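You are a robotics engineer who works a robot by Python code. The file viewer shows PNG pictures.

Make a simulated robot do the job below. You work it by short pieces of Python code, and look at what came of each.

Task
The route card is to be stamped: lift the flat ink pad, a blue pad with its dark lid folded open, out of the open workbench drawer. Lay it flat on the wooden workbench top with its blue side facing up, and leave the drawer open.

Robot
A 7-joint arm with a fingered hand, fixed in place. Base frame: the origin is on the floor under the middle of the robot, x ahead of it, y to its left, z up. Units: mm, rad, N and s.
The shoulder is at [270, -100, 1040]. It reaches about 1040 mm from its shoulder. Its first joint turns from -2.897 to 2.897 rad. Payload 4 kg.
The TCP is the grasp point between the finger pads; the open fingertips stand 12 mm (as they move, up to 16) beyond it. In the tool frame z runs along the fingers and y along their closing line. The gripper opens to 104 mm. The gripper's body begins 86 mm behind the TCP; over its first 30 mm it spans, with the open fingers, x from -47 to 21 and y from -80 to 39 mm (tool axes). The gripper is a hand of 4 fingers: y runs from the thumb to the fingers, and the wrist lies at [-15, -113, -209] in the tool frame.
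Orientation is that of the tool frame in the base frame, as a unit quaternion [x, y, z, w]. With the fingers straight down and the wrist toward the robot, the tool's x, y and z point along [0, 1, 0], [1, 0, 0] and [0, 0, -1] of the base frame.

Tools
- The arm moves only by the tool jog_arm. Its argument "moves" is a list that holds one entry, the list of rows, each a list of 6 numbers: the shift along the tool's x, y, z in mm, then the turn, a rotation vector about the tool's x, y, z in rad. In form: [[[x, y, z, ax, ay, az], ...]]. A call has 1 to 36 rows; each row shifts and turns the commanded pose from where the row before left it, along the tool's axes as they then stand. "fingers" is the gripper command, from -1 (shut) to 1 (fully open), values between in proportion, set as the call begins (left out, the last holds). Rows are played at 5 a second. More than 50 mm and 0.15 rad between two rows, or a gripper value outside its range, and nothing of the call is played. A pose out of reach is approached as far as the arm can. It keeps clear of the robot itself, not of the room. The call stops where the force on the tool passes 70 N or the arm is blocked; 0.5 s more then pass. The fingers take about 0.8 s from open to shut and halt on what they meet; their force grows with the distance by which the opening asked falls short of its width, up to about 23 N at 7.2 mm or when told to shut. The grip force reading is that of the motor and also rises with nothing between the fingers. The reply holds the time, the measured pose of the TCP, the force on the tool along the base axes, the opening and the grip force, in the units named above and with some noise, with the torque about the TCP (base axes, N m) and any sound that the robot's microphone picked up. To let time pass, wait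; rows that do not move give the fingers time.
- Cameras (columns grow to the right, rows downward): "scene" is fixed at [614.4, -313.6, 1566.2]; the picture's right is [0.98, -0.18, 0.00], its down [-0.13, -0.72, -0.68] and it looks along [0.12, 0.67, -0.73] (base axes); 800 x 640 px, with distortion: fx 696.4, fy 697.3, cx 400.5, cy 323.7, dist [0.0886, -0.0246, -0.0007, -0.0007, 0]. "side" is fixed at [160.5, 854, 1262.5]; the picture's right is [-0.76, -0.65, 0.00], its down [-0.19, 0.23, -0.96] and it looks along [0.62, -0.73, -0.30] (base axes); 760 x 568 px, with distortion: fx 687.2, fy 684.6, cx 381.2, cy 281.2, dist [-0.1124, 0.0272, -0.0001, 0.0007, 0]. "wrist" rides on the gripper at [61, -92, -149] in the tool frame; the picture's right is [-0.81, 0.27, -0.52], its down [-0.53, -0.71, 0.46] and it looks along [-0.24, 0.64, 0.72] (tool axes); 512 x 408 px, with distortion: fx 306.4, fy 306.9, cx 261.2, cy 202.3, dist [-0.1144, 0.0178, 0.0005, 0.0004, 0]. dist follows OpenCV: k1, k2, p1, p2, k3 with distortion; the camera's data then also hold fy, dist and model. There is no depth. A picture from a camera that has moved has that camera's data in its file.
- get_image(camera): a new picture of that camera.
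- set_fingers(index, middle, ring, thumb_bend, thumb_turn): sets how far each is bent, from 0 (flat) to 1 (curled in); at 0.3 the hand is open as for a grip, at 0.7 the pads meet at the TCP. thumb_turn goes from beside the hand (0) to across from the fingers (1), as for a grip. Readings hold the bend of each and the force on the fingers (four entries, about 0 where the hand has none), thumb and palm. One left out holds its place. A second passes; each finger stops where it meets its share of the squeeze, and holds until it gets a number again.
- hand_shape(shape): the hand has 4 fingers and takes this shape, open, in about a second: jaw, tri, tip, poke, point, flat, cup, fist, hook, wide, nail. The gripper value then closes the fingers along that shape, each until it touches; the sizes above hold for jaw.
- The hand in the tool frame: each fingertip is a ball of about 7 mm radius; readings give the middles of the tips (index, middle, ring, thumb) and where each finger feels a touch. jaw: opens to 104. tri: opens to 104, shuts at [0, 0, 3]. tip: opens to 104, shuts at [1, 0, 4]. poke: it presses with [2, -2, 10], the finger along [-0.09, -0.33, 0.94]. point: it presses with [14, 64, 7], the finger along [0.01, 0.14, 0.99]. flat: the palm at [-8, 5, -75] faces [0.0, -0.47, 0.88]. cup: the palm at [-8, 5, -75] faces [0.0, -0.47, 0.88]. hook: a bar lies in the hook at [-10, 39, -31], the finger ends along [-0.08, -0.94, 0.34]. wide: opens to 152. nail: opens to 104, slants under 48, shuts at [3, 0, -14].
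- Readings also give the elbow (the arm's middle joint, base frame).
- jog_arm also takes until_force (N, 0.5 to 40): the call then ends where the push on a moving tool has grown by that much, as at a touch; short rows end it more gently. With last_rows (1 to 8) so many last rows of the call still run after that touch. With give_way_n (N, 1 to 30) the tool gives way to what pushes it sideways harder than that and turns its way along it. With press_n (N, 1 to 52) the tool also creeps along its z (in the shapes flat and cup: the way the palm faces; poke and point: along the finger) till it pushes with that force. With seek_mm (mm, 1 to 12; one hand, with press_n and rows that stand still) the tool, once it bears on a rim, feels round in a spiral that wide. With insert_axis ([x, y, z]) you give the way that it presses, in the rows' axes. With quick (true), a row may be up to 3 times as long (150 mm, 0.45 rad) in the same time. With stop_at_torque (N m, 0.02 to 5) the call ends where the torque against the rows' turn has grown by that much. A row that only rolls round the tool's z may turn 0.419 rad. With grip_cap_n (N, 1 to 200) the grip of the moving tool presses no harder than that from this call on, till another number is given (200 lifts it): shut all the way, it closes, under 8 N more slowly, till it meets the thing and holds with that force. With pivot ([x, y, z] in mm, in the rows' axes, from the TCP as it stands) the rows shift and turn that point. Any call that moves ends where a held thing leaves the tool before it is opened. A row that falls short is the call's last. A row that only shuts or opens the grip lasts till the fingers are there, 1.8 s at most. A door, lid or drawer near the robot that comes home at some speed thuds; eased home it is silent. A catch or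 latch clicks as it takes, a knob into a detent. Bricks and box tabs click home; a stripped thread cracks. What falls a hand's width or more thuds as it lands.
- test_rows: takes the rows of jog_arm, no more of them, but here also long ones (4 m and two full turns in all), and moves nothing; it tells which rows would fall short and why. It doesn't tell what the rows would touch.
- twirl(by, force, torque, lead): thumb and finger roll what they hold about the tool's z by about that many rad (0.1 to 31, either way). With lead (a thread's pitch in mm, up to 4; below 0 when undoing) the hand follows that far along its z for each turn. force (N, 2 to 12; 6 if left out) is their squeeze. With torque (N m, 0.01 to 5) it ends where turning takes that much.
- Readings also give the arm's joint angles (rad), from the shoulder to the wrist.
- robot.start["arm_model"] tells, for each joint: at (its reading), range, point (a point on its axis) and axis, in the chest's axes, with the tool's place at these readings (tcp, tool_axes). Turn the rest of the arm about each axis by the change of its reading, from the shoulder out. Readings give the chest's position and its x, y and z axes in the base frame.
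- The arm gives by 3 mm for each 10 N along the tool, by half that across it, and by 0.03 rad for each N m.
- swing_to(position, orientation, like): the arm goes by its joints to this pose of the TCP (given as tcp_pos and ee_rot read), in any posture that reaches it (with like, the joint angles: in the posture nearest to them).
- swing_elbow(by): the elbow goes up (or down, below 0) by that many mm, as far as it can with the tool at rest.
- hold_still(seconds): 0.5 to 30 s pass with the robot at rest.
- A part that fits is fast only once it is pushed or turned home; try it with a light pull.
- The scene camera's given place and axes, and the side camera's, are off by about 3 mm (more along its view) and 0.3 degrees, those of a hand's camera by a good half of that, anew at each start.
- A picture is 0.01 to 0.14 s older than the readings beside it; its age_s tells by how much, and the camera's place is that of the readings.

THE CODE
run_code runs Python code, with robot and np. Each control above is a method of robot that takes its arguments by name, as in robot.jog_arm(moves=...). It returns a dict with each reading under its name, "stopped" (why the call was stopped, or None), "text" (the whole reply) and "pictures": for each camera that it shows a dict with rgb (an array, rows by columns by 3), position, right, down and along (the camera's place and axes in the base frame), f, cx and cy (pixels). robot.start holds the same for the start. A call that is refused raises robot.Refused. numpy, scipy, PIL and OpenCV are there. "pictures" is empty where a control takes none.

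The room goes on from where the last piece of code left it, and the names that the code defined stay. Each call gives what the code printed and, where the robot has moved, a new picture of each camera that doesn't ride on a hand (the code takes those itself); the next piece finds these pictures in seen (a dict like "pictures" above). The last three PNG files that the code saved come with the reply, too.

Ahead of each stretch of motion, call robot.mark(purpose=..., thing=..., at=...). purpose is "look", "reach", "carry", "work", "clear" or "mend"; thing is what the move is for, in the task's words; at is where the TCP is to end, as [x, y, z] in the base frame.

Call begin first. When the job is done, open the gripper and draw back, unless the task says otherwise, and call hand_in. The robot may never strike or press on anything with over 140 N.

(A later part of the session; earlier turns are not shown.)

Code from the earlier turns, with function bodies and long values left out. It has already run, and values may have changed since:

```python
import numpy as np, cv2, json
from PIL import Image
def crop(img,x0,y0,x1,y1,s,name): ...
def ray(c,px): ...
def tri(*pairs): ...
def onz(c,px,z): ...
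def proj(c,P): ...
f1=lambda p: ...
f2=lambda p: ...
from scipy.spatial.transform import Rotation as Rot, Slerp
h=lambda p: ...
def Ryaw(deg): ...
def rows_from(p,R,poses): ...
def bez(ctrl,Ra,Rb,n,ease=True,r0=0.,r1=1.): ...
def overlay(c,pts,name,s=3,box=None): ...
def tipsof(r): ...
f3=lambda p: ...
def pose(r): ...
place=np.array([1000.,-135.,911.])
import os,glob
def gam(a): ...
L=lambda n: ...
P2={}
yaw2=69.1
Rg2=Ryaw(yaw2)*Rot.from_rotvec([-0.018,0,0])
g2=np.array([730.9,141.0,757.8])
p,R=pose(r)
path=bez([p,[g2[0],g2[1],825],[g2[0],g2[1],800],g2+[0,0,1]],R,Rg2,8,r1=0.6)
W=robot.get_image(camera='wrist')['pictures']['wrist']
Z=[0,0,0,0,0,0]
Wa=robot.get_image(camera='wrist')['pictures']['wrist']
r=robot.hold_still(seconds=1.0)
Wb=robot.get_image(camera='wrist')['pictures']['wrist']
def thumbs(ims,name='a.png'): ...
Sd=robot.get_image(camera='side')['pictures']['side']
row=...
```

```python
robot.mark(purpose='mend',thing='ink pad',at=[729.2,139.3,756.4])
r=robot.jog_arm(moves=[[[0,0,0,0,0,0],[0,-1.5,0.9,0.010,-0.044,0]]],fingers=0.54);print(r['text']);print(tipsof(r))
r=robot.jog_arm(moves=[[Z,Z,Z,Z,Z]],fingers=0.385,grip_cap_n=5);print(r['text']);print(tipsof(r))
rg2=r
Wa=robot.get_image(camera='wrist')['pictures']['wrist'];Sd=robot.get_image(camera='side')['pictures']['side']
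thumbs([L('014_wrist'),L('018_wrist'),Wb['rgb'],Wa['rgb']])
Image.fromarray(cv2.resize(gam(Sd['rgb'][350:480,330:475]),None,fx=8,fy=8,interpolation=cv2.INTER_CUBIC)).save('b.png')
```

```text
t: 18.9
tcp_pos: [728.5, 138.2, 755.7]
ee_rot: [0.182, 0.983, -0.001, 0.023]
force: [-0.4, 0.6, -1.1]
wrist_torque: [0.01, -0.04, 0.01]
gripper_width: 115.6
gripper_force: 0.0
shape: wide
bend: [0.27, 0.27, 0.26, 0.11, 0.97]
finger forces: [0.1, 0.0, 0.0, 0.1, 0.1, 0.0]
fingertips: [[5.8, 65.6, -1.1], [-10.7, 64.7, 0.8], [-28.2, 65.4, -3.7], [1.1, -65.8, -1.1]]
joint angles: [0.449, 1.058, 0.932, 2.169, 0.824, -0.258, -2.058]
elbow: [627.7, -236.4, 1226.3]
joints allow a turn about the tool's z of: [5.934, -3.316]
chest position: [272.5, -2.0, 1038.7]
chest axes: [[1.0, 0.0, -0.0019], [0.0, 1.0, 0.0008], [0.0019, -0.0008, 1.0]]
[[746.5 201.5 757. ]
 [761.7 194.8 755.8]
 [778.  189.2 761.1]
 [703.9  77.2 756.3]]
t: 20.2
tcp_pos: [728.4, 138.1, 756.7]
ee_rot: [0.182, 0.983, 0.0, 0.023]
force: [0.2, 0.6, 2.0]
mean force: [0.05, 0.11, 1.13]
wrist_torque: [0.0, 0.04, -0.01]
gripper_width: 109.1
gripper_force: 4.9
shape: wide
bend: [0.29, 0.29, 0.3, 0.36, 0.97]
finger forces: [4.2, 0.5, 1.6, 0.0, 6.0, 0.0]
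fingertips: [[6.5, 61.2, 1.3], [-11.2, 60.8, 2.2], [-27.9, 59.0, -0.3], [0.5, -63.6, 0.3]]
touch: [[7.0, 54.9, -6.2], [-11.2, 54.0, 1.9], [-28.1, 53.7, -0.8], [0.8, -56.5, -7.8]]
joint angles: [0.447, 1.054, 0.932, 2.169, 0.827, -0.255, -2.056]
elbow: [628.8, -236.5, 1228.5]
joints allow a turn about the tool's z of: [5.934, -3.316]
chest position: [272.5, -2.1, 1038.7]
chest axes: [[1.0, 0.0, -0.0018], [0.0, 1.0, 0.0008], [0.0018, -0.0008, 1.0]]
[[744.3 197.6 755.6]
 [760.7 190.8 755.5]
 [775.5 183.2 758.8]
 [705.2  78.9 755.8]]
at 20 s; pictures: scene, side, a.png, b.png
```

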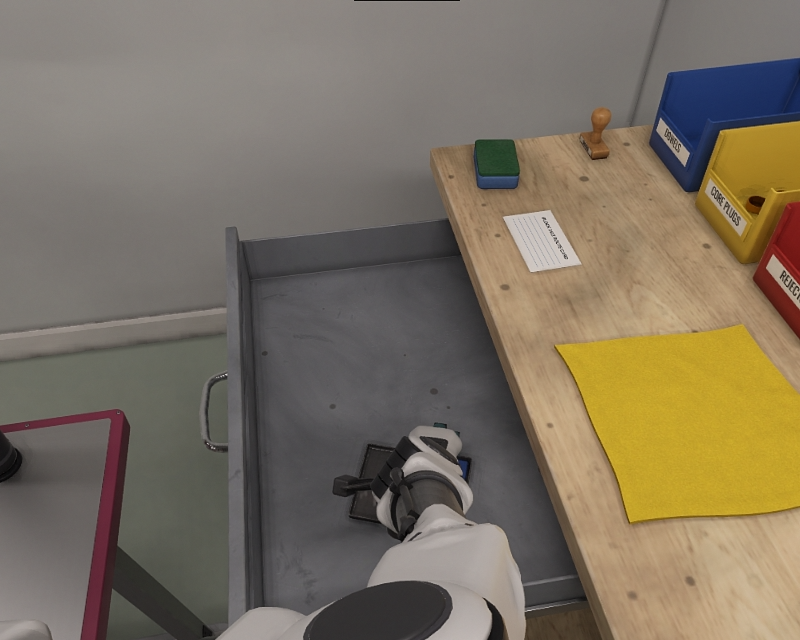

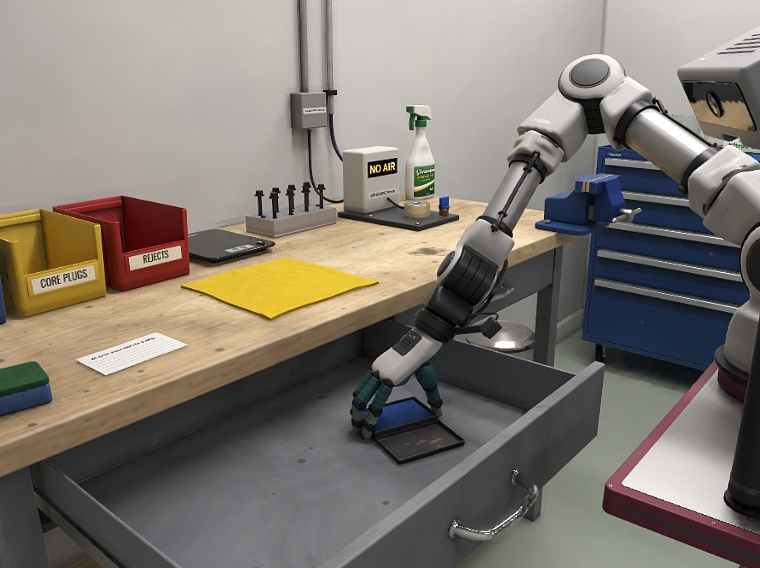

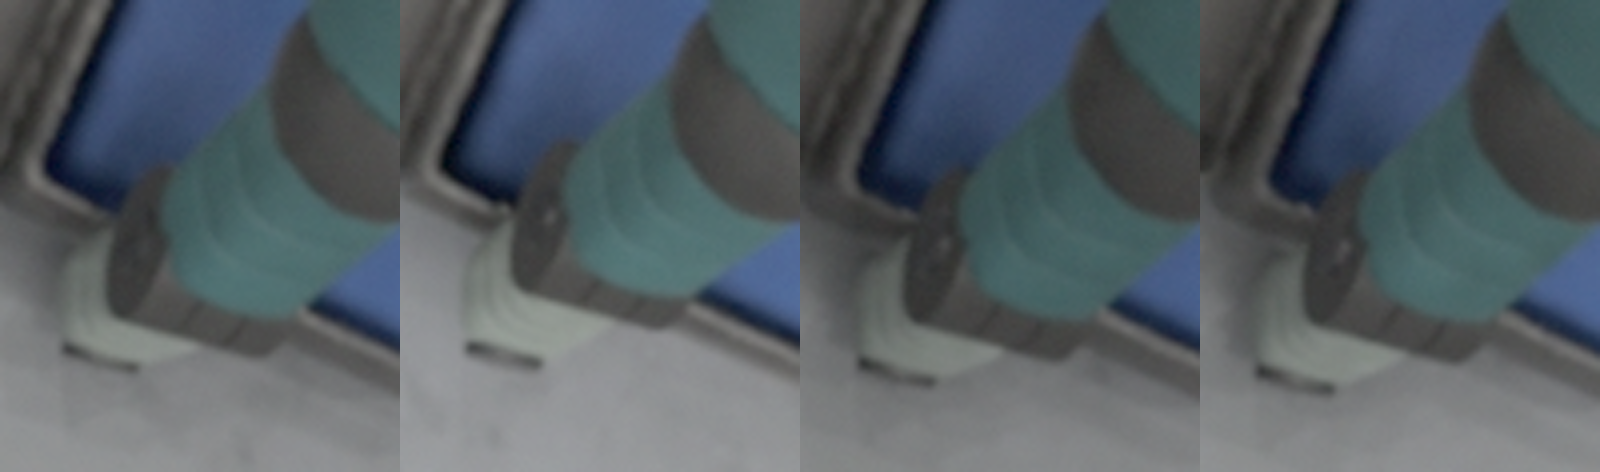

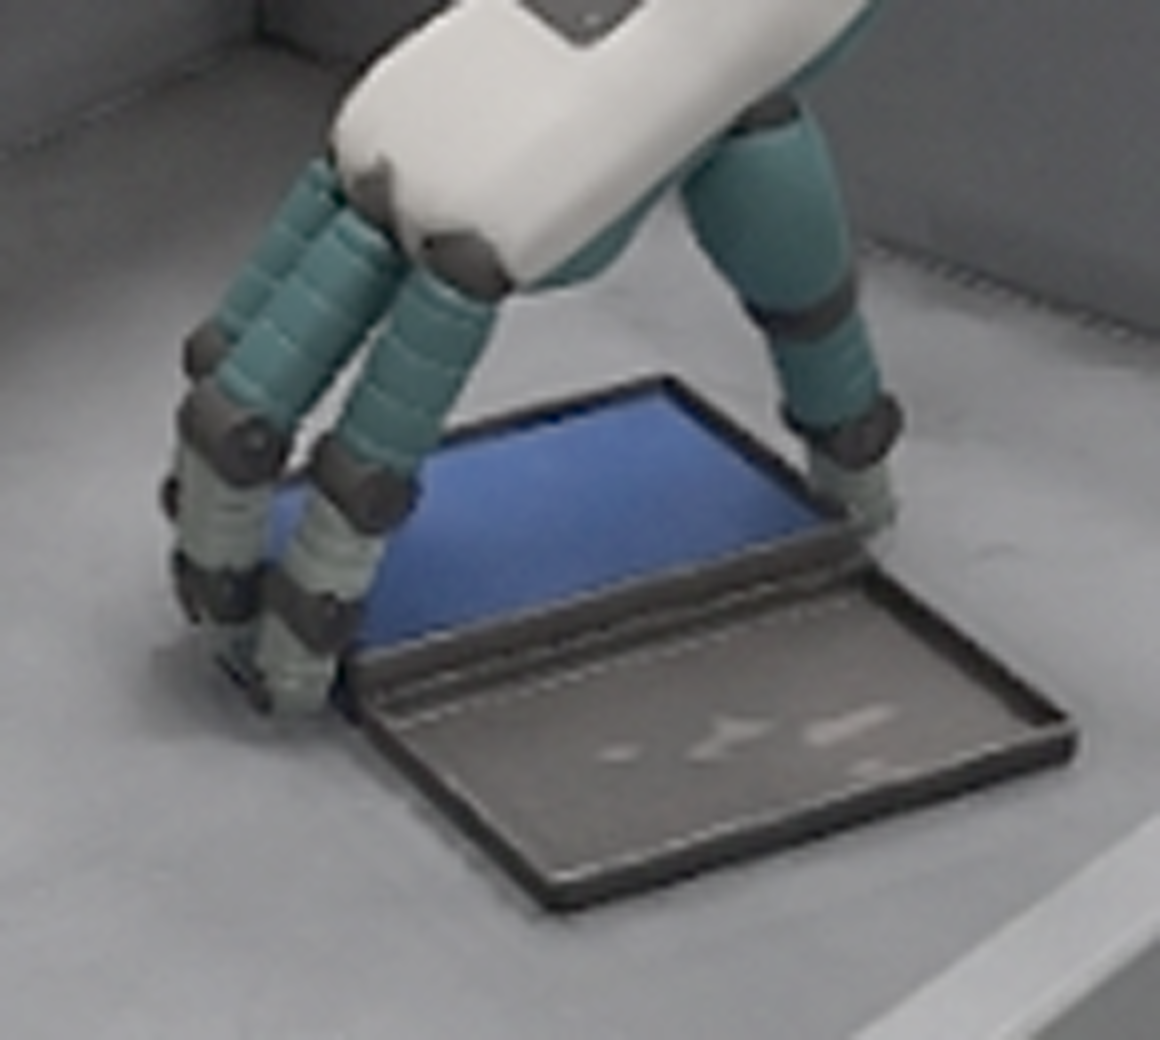

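```python
robot.mark(purpose='carry',thing='ink pad',at=place.tolist())
p,R=pose(r)
up=lambda d:[*map(float,R.inv().apply([0,0,d])),0,0,0]
r=robot.jog_arm(moves=[[up(2),up(4),up(4)]]);print(r['text'])
Wb=robot.get_image(camera='wrist')['pictures']['wrist']
r=robot.hold_still(seconds=2.0);print(r['text'])
Wc=robot.get_image(camera='wrist')['pictures']['wrist'];Sd=robot.get_image(camera='side')['pictures']['side']
thumbs([L('018_wrist'),Wa['rgb'],Wb['rgb'],Wc['rgb']])
Image.fromarray(cv2.resize(gam(Sd['rgb'][350:480,330:475]),None,fx=8,fy=8,interpolation=cv2.INTER_CUBIC)).save('b.png')
def flow(A,B):
    a=cv2.cvtColor(A['rgb'],cv2.COLOR_RGB2GRAY).astype(np.float32);b=cv2.cvtColor(B['rgb'],cv2.COLOR_RGB2GRAY).astype(np.float32)
    out={}
    for n,(x,y,k) in dict(lid_spots=(150,235,28),tray_thumb=(222,318,12),tray_far=(296,364,12),tray_finger=(268,205,10),thumb_joint=(226,352,9)).items():
        t=a[y-k:y+k,x-k:x+k];m=12
        s=b[y-k-m:min(408,y+k+m),x-k-m:x+k+m]
        t4=cv2.resize(t,None,fx=4,fy=4,interpolation=cv2.INTER_CUBIC);s4=cv2.resize(s,None,fx=4,fy=4,interpolation=cv2.INTER_CUBIC)
        res=cv2.matchTemplate(s4,t4,cv2.TM_CCOEFF_NORMED);_,v,_,l=cv2.minMaxLoc(res)
        out[n]=(l[0]/4-m,l[1]/4-m,round(v,2))
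    return out
print(flow(Wa,Wb));print(flow(Wb,Wc))
```

```text
t: 21.1
tcp_pos: [728.2, 140.2, 766.5]
ee_rot: [0.181, 0.983, 0.001, 0.023]
force: [0.4, 0.4, -0.2]
wrist_torque: [-0.01, 0.0, 0.0]
gripper_width: 109.1
gripper_force: 4.8
shape: wide
bend: [0.29, 0.29, 0.3, 0.36, 0.97]
finger forces: [3.9, 0.3, 1.6, 0.1, 5.8, 0.0]
fingertips: [[6.5, 61.2, 1.3], [-11.2, 60.8, 2.2], [-26.6, 59.3, 0.0], [0.5, -63.6, 0.3]]
touch: [[7.0, 53.9, -5.5], [-11.1, 54.1, 1.8], [-26.4, 53.9, -0.7], [0.9, -56.4, -5.8]]
joint angles: [0.456, 1.035, 0.944, 2.173, 0.88, -0.246, -2.098]
elbow: [619.8, -237.3, 1235.9]
joints allow a turn about the tool's z of: [5.934, -3.316]
chest position: [272.5, -2.0, 1038.7]
chest axes: [[1.0, 0.0, -0.0018], [0.0, 1.0, 0.0008], [0.0018, -0.0008, 1.0]]
t: 23.1
tcp_pos: [728.3, 140.0, 766.3]
ee_rot: [0.181, 0.983, 0.0, 0.023]
force: [0.2, 1.0, -0.4]
mean force: [-0.04, 0.01, -0.6]
wrist_torque: [0.0, -0.01, 0.01]
gripper_width: 109.1
gripper_force: 5.3
shape: wide
bend: [0.29, 0.29, 0.3, 0.36, 0.97]
finger forces: [3.7, 0.4, 1.6, 0.1, 5.8, 0.0]
fingertips: [[6.5, 61.2, 1.3], [-11.2, 60.8, 2.2], [-26.6, 59.3, 0.0], [0.5, -63.6, 0.3]]
touch: [[6.9, 53.9, -6.4], [-10.4, 54.5, 1.9], [-27.9, 54.4, -0.8], [0.5, -56.4, -6.4]]
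joint angles: [0.456, 1.035, 0.944, 2.173, 0.88, -0.246, -2.096]
elbow: [622.4, -237.3, 1238.3]
chest position: [272.6, -2.1, 1038.7]
chest axes: [[1.0, 0.0, -0.0019], [0.0, 1.0, 0.0008], [0.0019, -0.0008, 1.0]]
{'lid_spots': (-0.25, 0.5, 1.0), 'tray_thumb': (1.5, -4.5, 0.98), 'tray_far': (-0.5, 0.0, 0.99), 'tray_finger': (-0.5, -0.25, 0.97), 'thumb_joint': (0.0, -0.25, 0.98)}
{'lid_spots': (0.0, 0.0, 1.0), 'tray_thumb': (0.0, -0.25, 0.99), 'tray_far': (0.0, 0.0, 0.99), 'tray_finger': (0.0, 0.0, 0.99), 'thumb_joint': (0.0, 0.0, 0.99)}
at 23 s; pictures: scene, side, a.png, b.png
```

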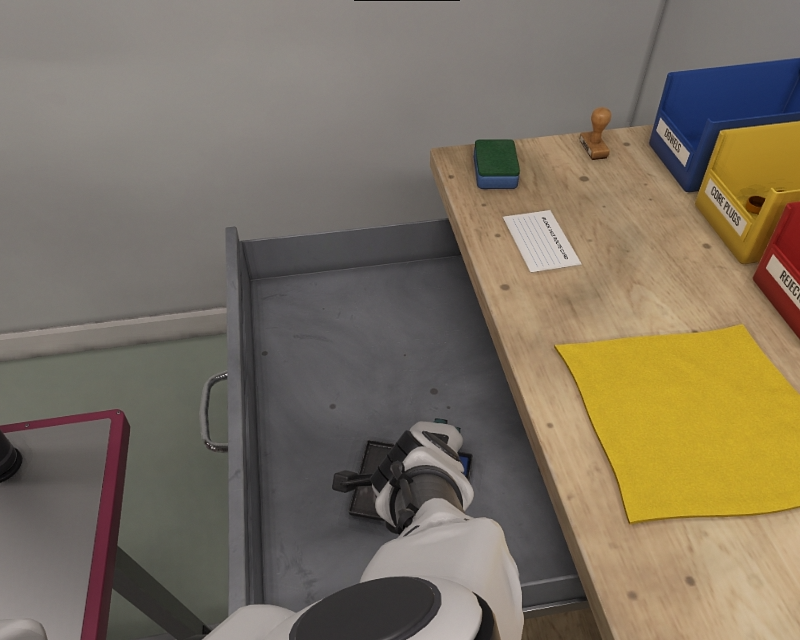

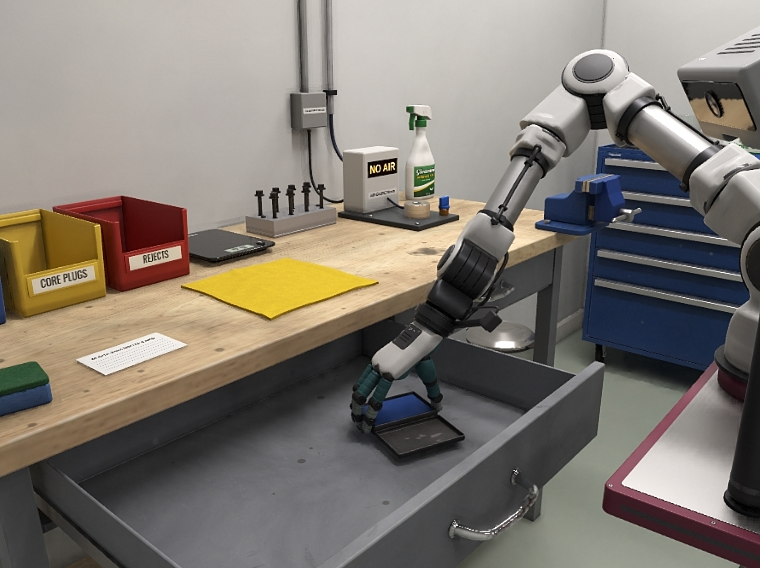

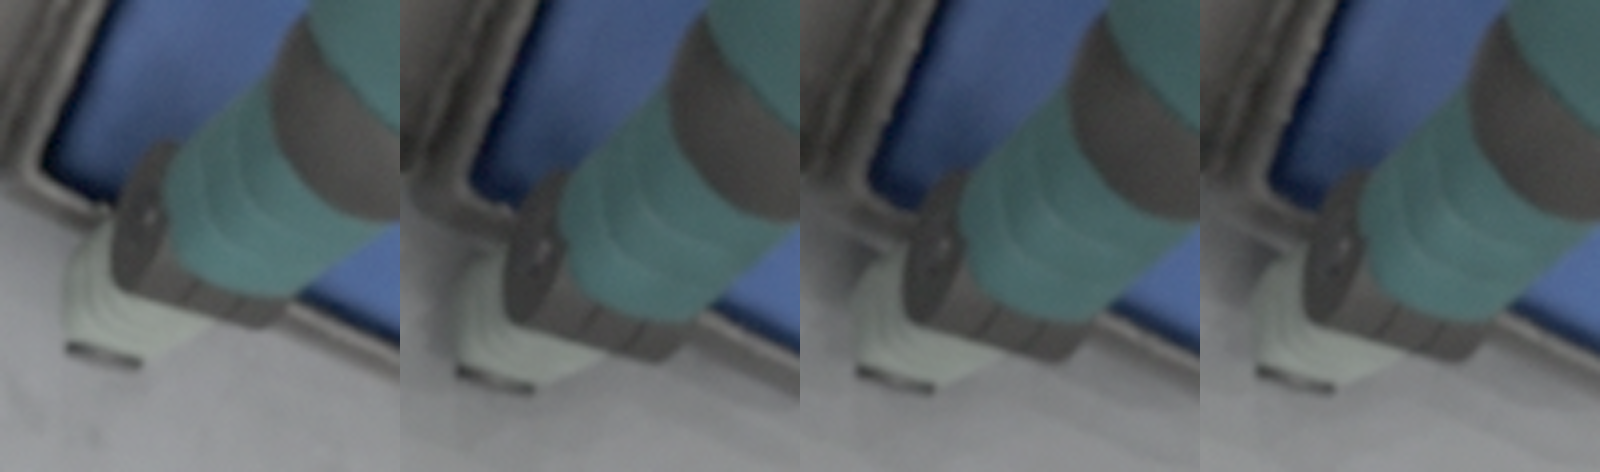

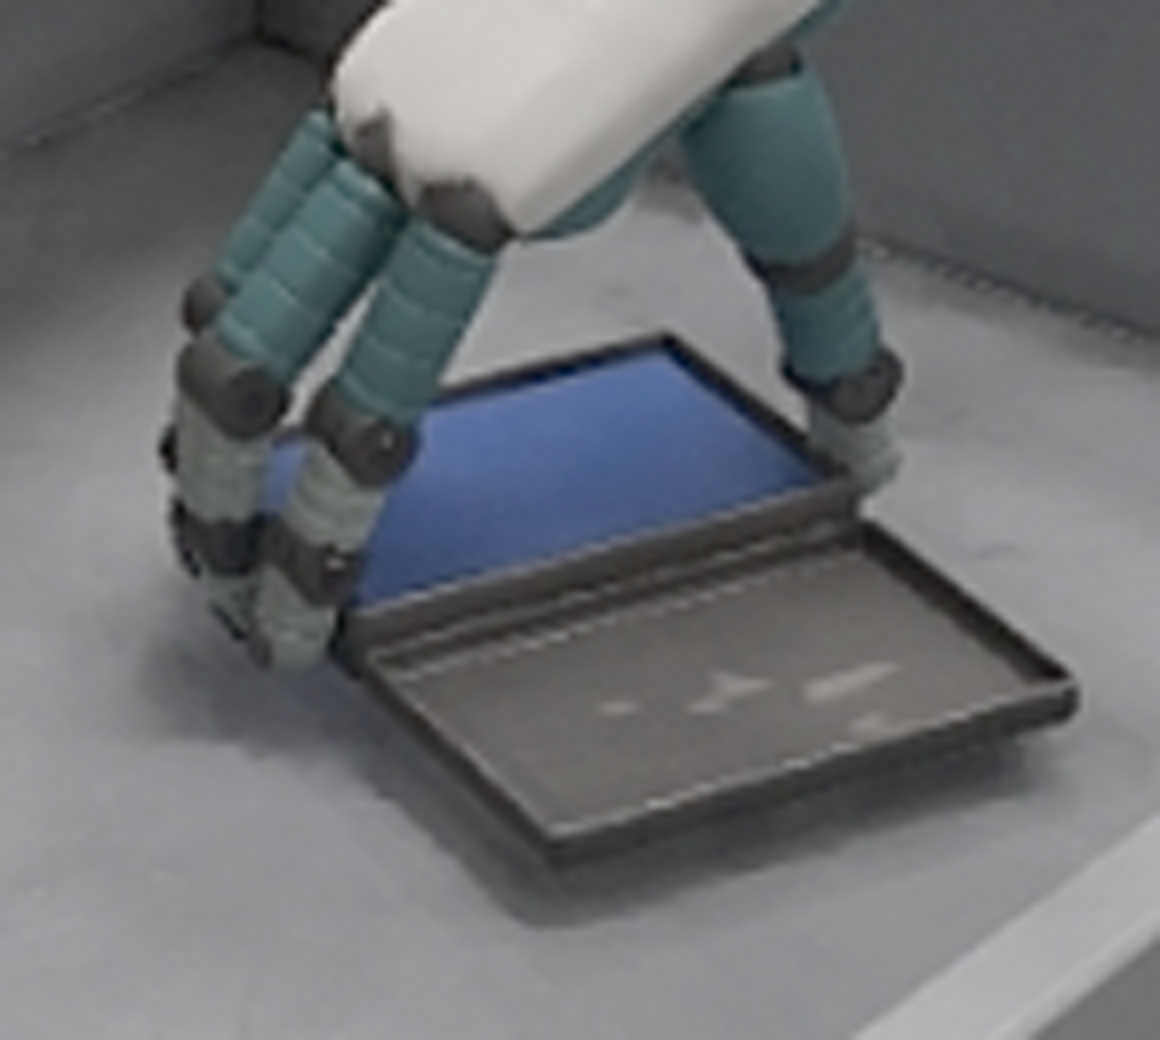

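```python
place=np.array([1000.,-140.,909.])
p,R=pose(r)
above=place+[0,0,12]
path=bez([p,[p[0]-5,p[1],1000],[p[0],p[1]-40,1030],[place[0],place[1],1010],above],R,R,1)
def bez2(ctrl,R,n):
    ctrl=np.array(ctrl,float);ts=np.linspace(0,1,600);from math import comb
    m=len(ctrl)-1;B=sum(comb(m,i)*((1-ts)**(m-i)*ts**i)[:,None]*ctrl[i] for i in range(m+1))
    s=np.r_[0,np.cumsum(np.linalg.norm(np.diff(B,axis=0),axis=1))];s/=s[-1]
    u=np.arange(1,n+1)/n;u=0.1*u+0.9*(3*u*u-2*u**3)
    return [(np.array([np.interp(a,s,B[:,k]) for k in range(3)]),R) for a in u]
path=bez2([p,[p[0]-5,p[1],1000],[p[0],p[1]-40,1030],[place[0],place[1],1010],above],R,24)
rows=rows_from(p,R,path);print(np.linalg.norm(np.array(rows)[:,:3],axis=1))
print([(round(q[0]+71),round(q[2]-9)) for q,_ in path])
t=robot.test_rows(moves=[rows+[[0,0,15,0,0,0]]])['text'];print(t)
assert 'every row is in reach' in t
assert all(q[2]-10>935 for q,_ in path if 830<q[0]+71 and q[0]<960)
robot.mark(purpose='carry',thing='ink pad',at=place.tolist())
r=robot.jog_arm(moves=[rows]);print(r['text'])
Wd=robot.get_image(camera='wrist')['pictures']['wrist'];Sd=robot.get_image(camera='side')['pictures']['side']
print(flow(Wc,Wd))
Image.fromarray(Wd['rgb']).resize((1024,816),Image.BICUBIC).save('c.png')
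crop(Sd['rgb'],330,190,480,300,7,'b.png')
```

```text
[ 5.1 10.1 14.7 18.8 22.5 25.6 28.4 30.6 32.4 33.7 34.7 35.2 35.2 34.8
 33.9 32.5 30.7 28.4 25.6 22.4 18.8 14.6 10.1  5.1]
[(799, 762), (799, 773), (799, 787), (799, 806), (799, 828), (799, 854), (802, 882), (807, 911), (817, 938), (834, 961), (855, 976), (879, 984), (903, 988), (928, 989), (952, 986), (976, 982), (998, 976), (1018, 969), (1036, 960), (1050, 949), (1061, 938), (1068, 927), (1071, 917), (1071, 912)]
every row is in reach
fingertips at the last pose, as now bent (base frame): [[1017.0, -83.0, 906.0], [1033.0, -89.0, 905.0], [1047.0, -96.0, 908.0], [977.0, -200.0, 906.0]]
t: 28.7
tcp_pos: [1000.5, -141.7, 920.0]
ee_rot: [0.181, 0.983, 0.0, 0.023]
force: [0.7, 0.3, -0.8]
wrist_torque: [0.05, 0.05, -0.03]
gripper_width: 107.8
gripper_force: 4.6
shape: wide
bend: [0.28, 0.29, 0.3, 0.37, 0.97]
finger forces: [5.6, 0.4, 1.5, 0.0, 7.9, 0.0]
fingertips: [[5.6, 62.2, 2.7], [-11.0, 61.0, 2.8], [-27.7, 58.8, 0.7], [1.6, -62.5, 0.4]]
touch: [[7.1, 55.0, -3.9], [-11.3, 54.1, 2.9], [-28.0, 53.9, -0.5], [1.2, -55.8, -6.3]]
joint angles: [0.346, 0.913, 0.255, 1.155, 0.525, 0.997, -1.695]
elbow: [612.3, -212.1, 1267.8]
joints allow a turn about the tool's z of: [3.491, -0.873]
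chest position: [272.4, -1.5, 1038.1]
chest axes: [[1.0, 0.0, -0.0021], [0.0, 1.0, 0.0012], [0.0021, -0.0012, 1.0]]
{'lid_spots': (-0.75, 3.0, 0.97), 'tray_thumb': (0.0, -2.5, 0.96), 'tray_far': (2.0, -0.25, 0.99), 'tray_finger': (-2.25, 3.0, 0.94), 'thumb_joint': (-0.25, 0.0, 0.85)}
at 29 s; pictures: scene, side, c.png, b.png
```

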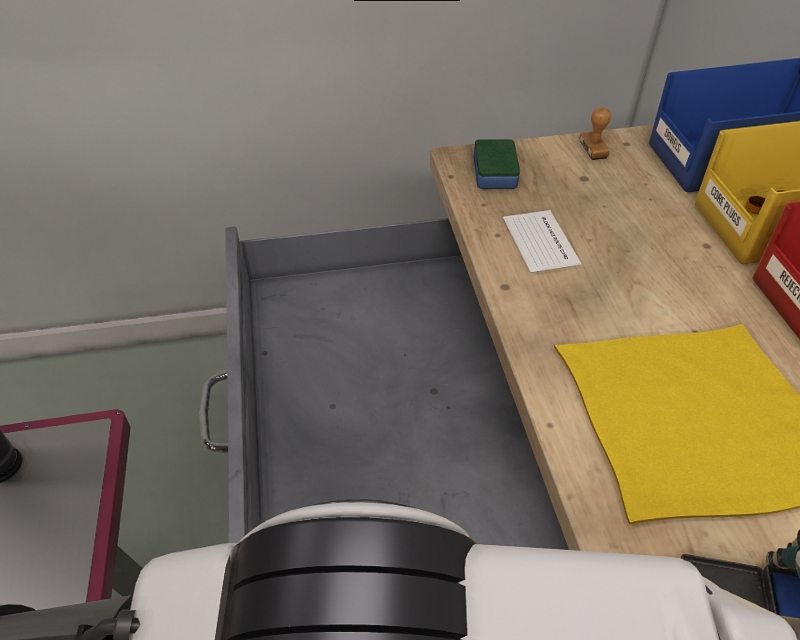

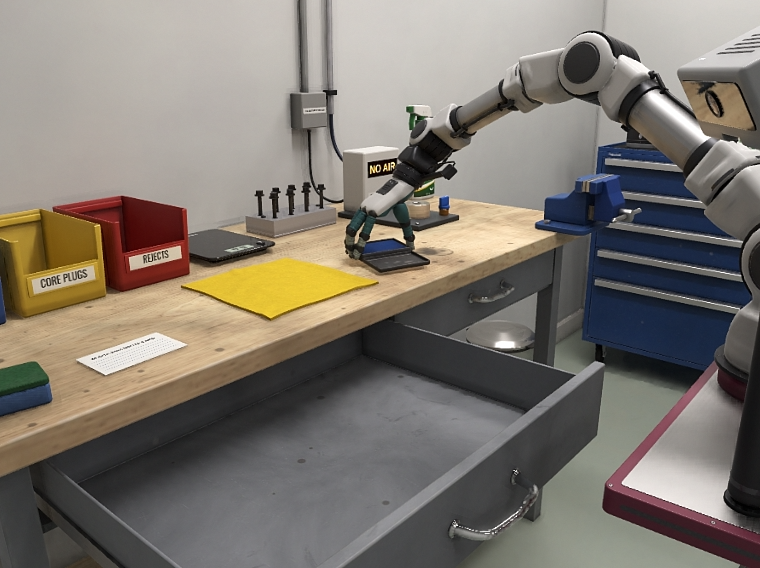

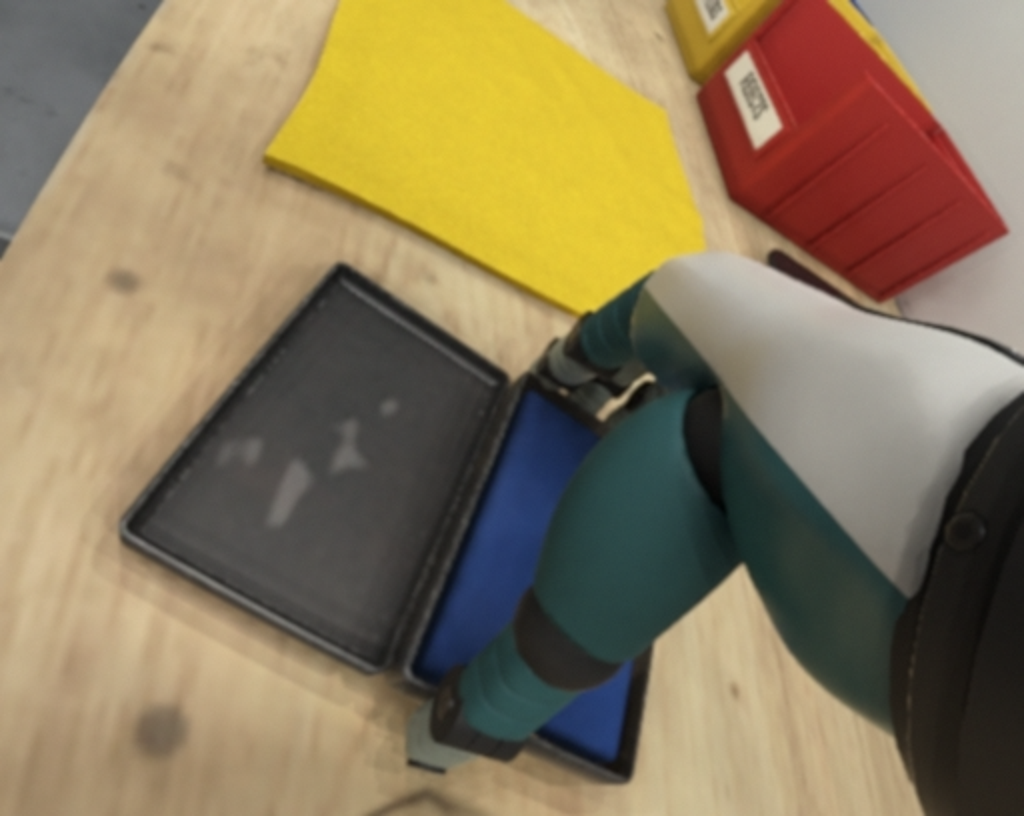

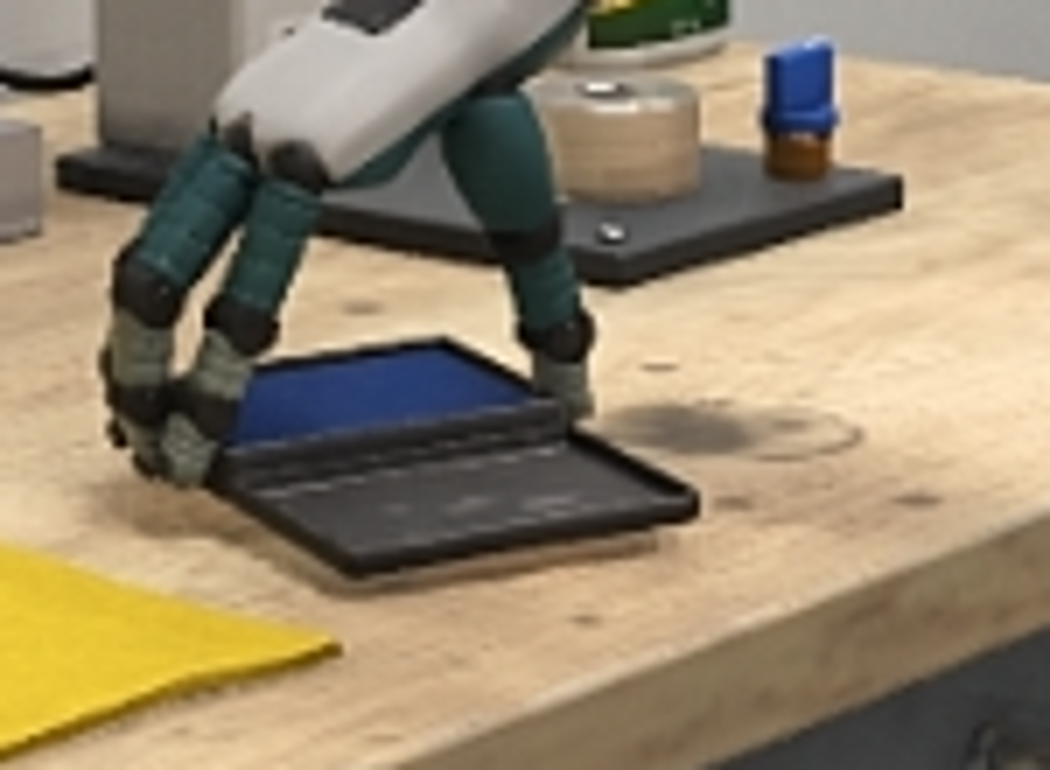

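```python
p,R=pose(r)
robot.mark(purpose='carry',thing='ink pad',at=[1000.5,-141.7,909.])
r=robot.jog_arm(moves=[[up(-d) for d in (3,3,2,2,1.5,1.5,1,1)]],until_force=3.0);print(r['text'])
We=robot.get_image(camera='wrist')['pictures']['wrist'];Sd=robot.get_image(camera='side')['pictures']['side']
print(flow(Wa,We));print(tipsof(r))
crop(Sd['rgb'],330,190,480,300,7,'b.png')
```

```text
t: 30.5
tcp_pos: [999.6, -140.6, 911.4]
ee_rot: [0.181, 0.983, 0.001, 0.022]
force: [0.6, -0.4, 0.4]
wrist_torque: [0.05, 0.01, 0.02]
gripper_width: 107.8
gripper_force: 5.1
shape: wide
bend: [0.27, 0.29, 0.3, 0.37, 0.97]
finger forces: [6.2, 0.4, 1.7, 0.1, 8.3, 0.0]
fingertips: [[6.1, 62.0, 0.9], [-11.0, 61.0, 2.8], [-27.7, 58.8, 0.7], [1.6, -62.5, 0.4]]
touch: [[7.2, 54.3, -4.3], [-11.4, 54.0, 2.9], [-28.2, 54.6, -0.5], [0.9, -55.5, -6.0]]
joint angles: [0.347, 0.925, 0.26, 1.161, 0.527, 0.984, -1.703]
elbow: [612.9, -210.9, 1262.8]
joints allow a turn about the tool's z of: [3.665, -0.873]
chest position: [272.4, -1.5, 1038.1]
chest axes: [[1.0, 0.0, -0.002], [0.0, 1.0, 0.0012], [0.002, -0.0012, 1.0]]
stopped in row 7: the force on the tool changed by as much as was asked; the commanded pose now lies on the row's line, as far along as the tool got
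{'lid_spots': (-0.75, 1.0, 0.97), 'tray_thumb': (2.25, -8.75, 0.96), 'tray_far': (-1.25, -0.5, 0.99), 'tray_finger': (-3.0, 4.5, 0.95), 'thumb_joint': (-0.25, -0.5, 0.84)}
[[1016.   -80.5  910.9]
 [1031.7  -87.5  909.7]
 [1046.4  -95.5  912.5]
 [ 975.9 -198.4  910.3]]
at 31 s; pictures: scene, side, b.png
```

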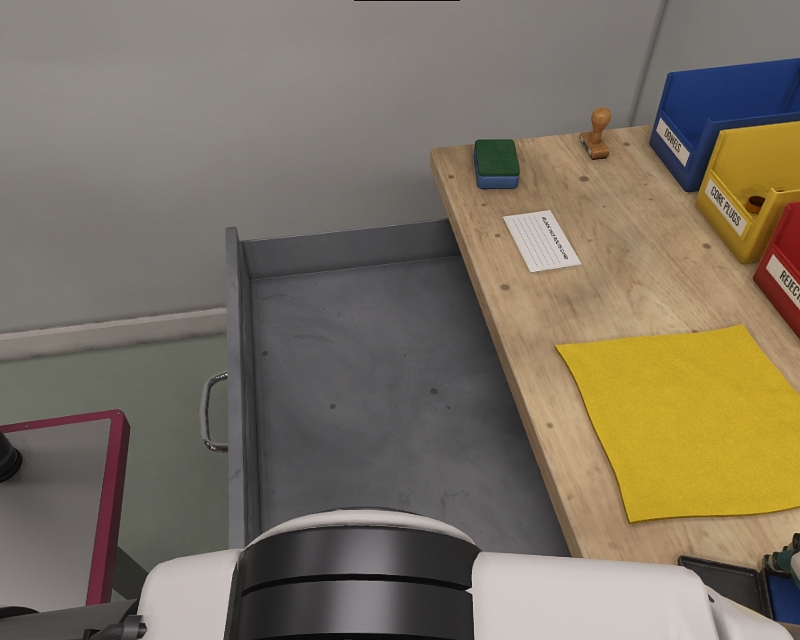

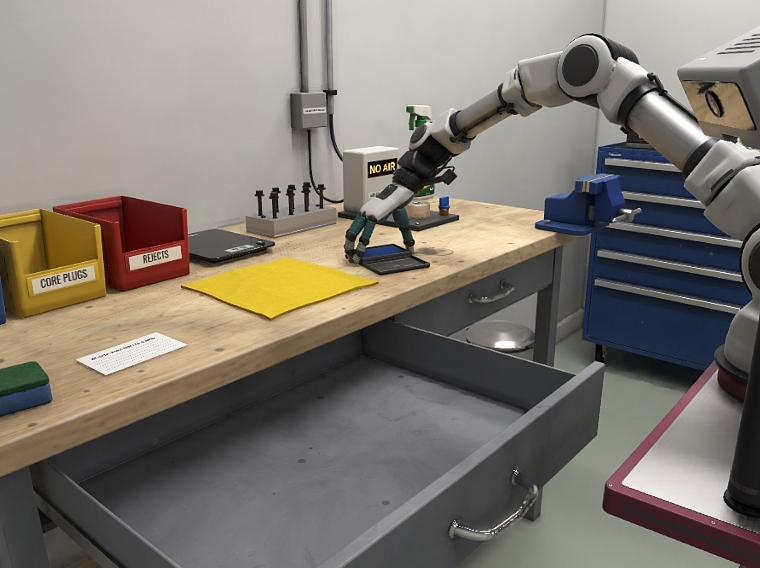

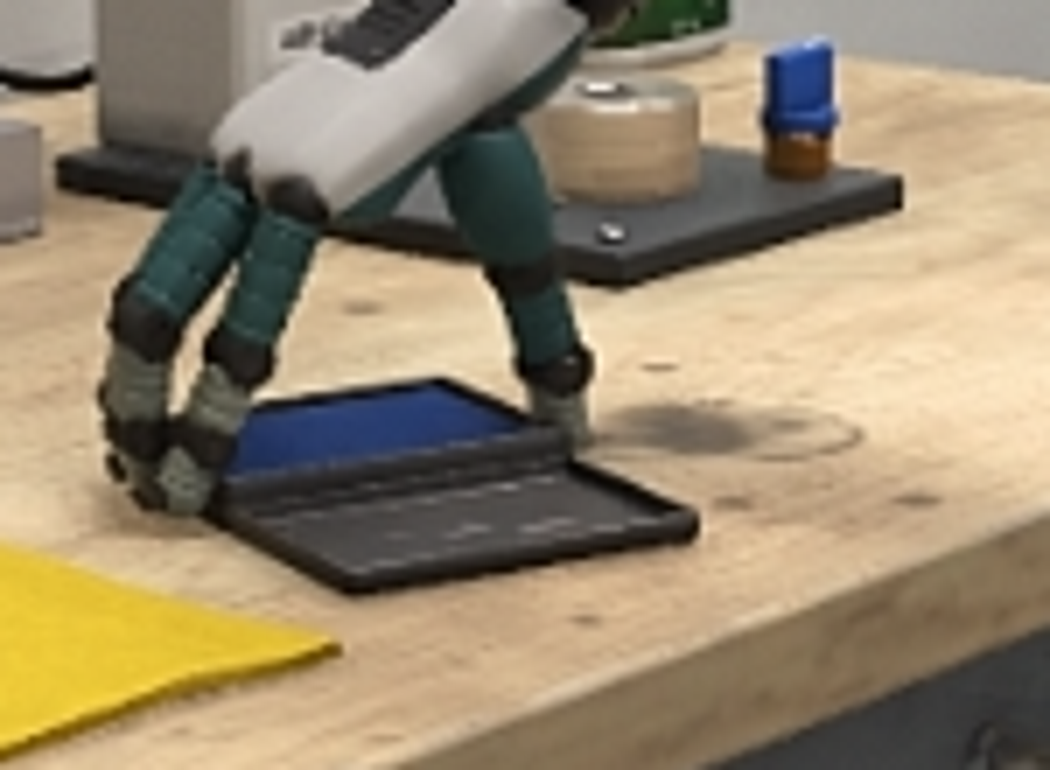

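```python
p,R=pose(r)
end=p+[-50,0,140]
robot.mark(purpose='clear',thing='ink pad',at=[float(x) for x in end])
path=bez2([p,p+[0,0,80],end],R,7)
r=robot.jog_arm(moves=[[Z,Z,Z]+rows_from(p,R,path)],fingers=0.8);print(r['text'])
Wf=robot.get_image(camera='wrist')['pictures']['wrist'];Sd=robot.get_image(camera='side')['pictures']['side']
Image.fromarray(Wf['rgb']).resize((1536,1224),Image.BICUBIC).save('c.png')
crop(Sd['rgb'],330,190,480,300,7,'b.png')
```

```text
t: 33.8
tcp_pos: [949.3, -141.1, 1051.6]
ee_rot: [0.181, 0.983, 0.0, 0.022]
force: [0.1, 0.4, 0.5]
wrist_torque: [0.0, 0.02, -0.03]
gripper_width: 137.1
gripper_force: 0.1
shape: wide
bend: [0.2, 0.21, 0.19, 0.0, 1.0]
finger forces: [0.1, 0.0, 0.0, 0.0, 0.0, 0.0]
fingertips: [[5.9, 74.4, -8.2], [-10.9, 75.5, -6.5], [-27.8, 76.1, -9.8], [0.6, -77.9, -8.2]]
joint angles: [0.389, 0.67, 0.276, 1.255, 0.52, 1.119, -1.611]
elbow: [547.1, -201.6, 1349.8]
joints allow a turn about the tool's z of: [3.665, -1.047]
chest position: [272.3, -1.4, 1038.1]
chest axes: [[1.0, 0.0, -0.0019], [0.0, 1.0, 0.0012], [0.0019, -0.0012, 1.0]]
at 34 s; pictures: scene, side, c.png, b.png
```

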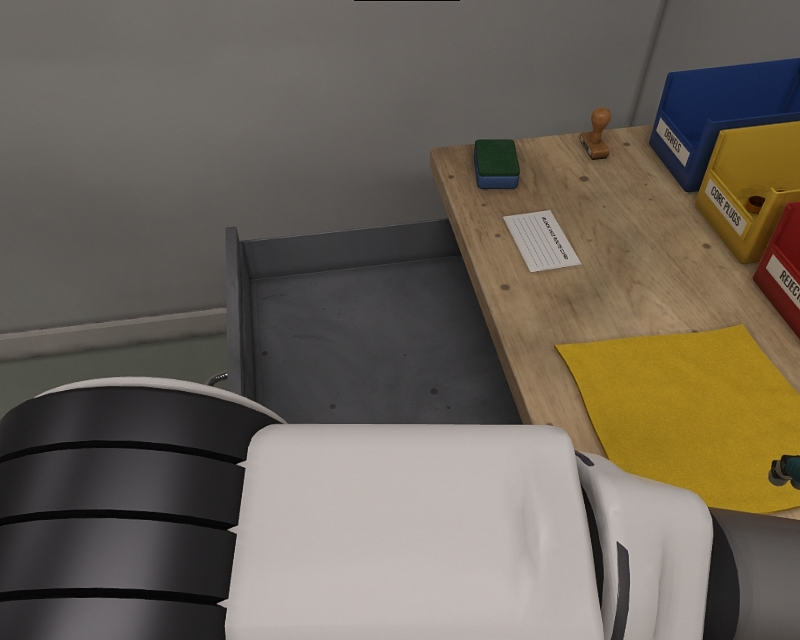

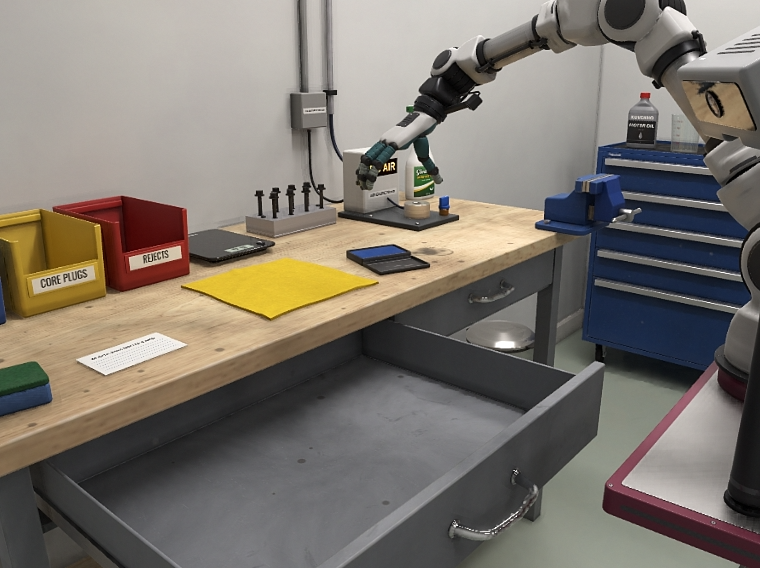

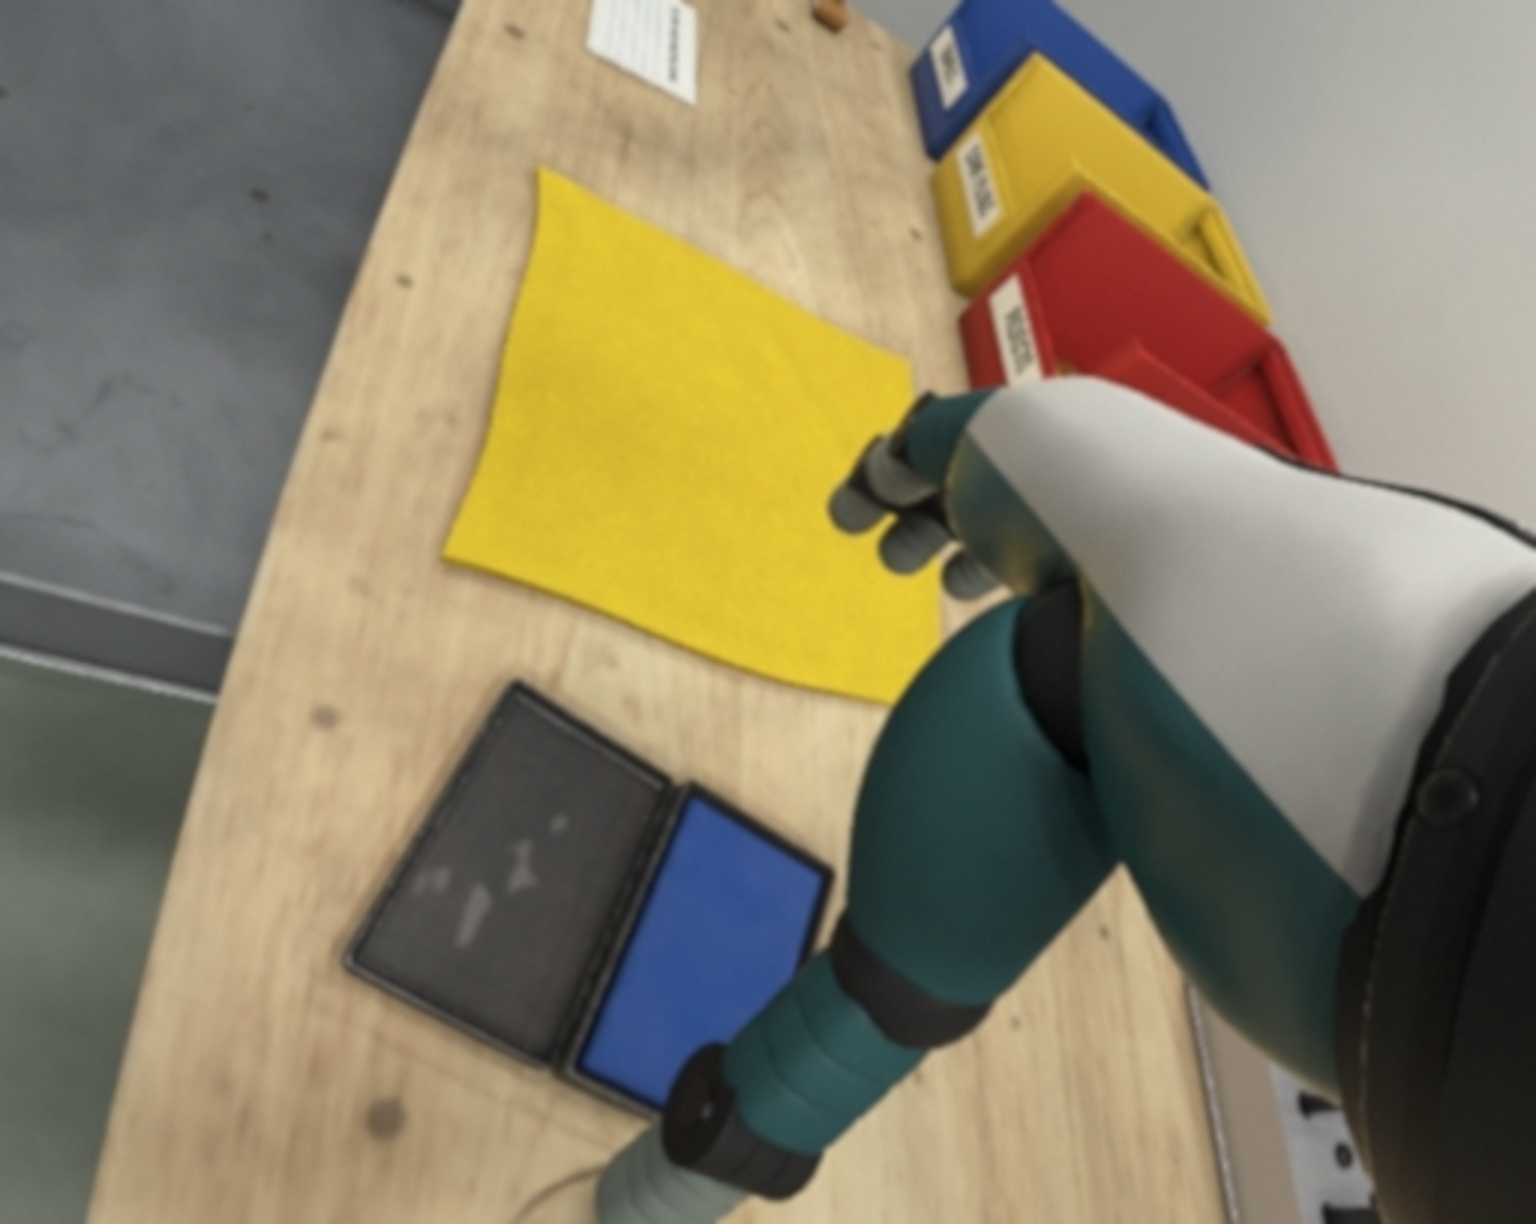

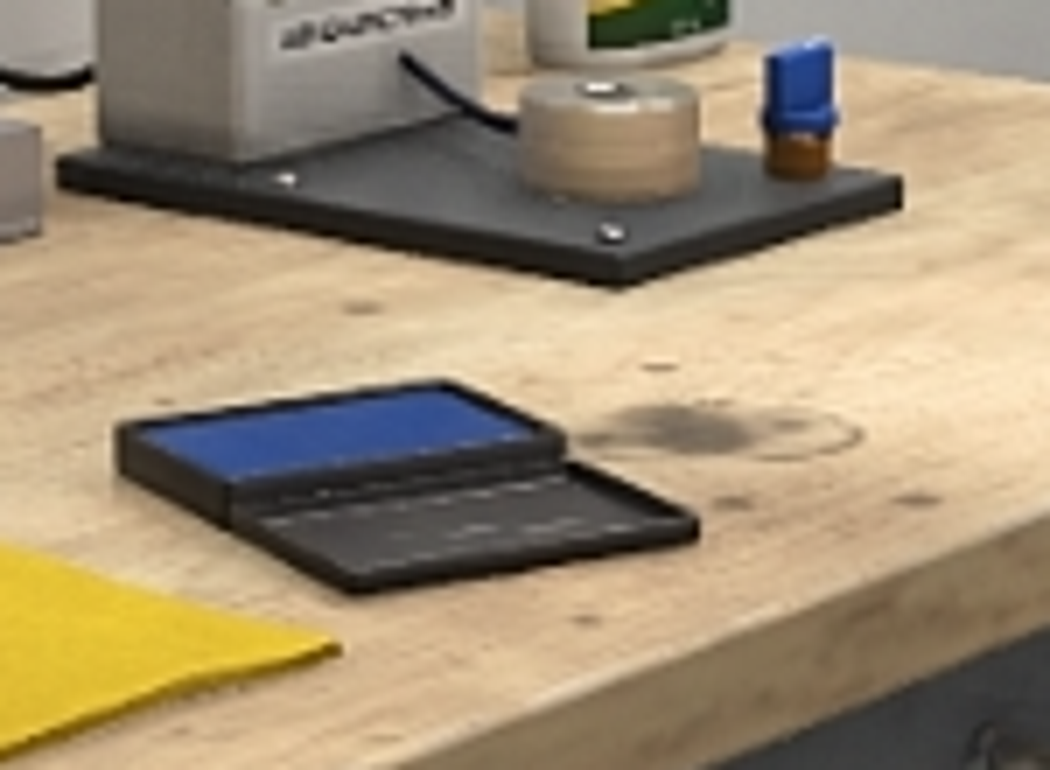

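Request:
hand_in()

```text
Handed in.
```

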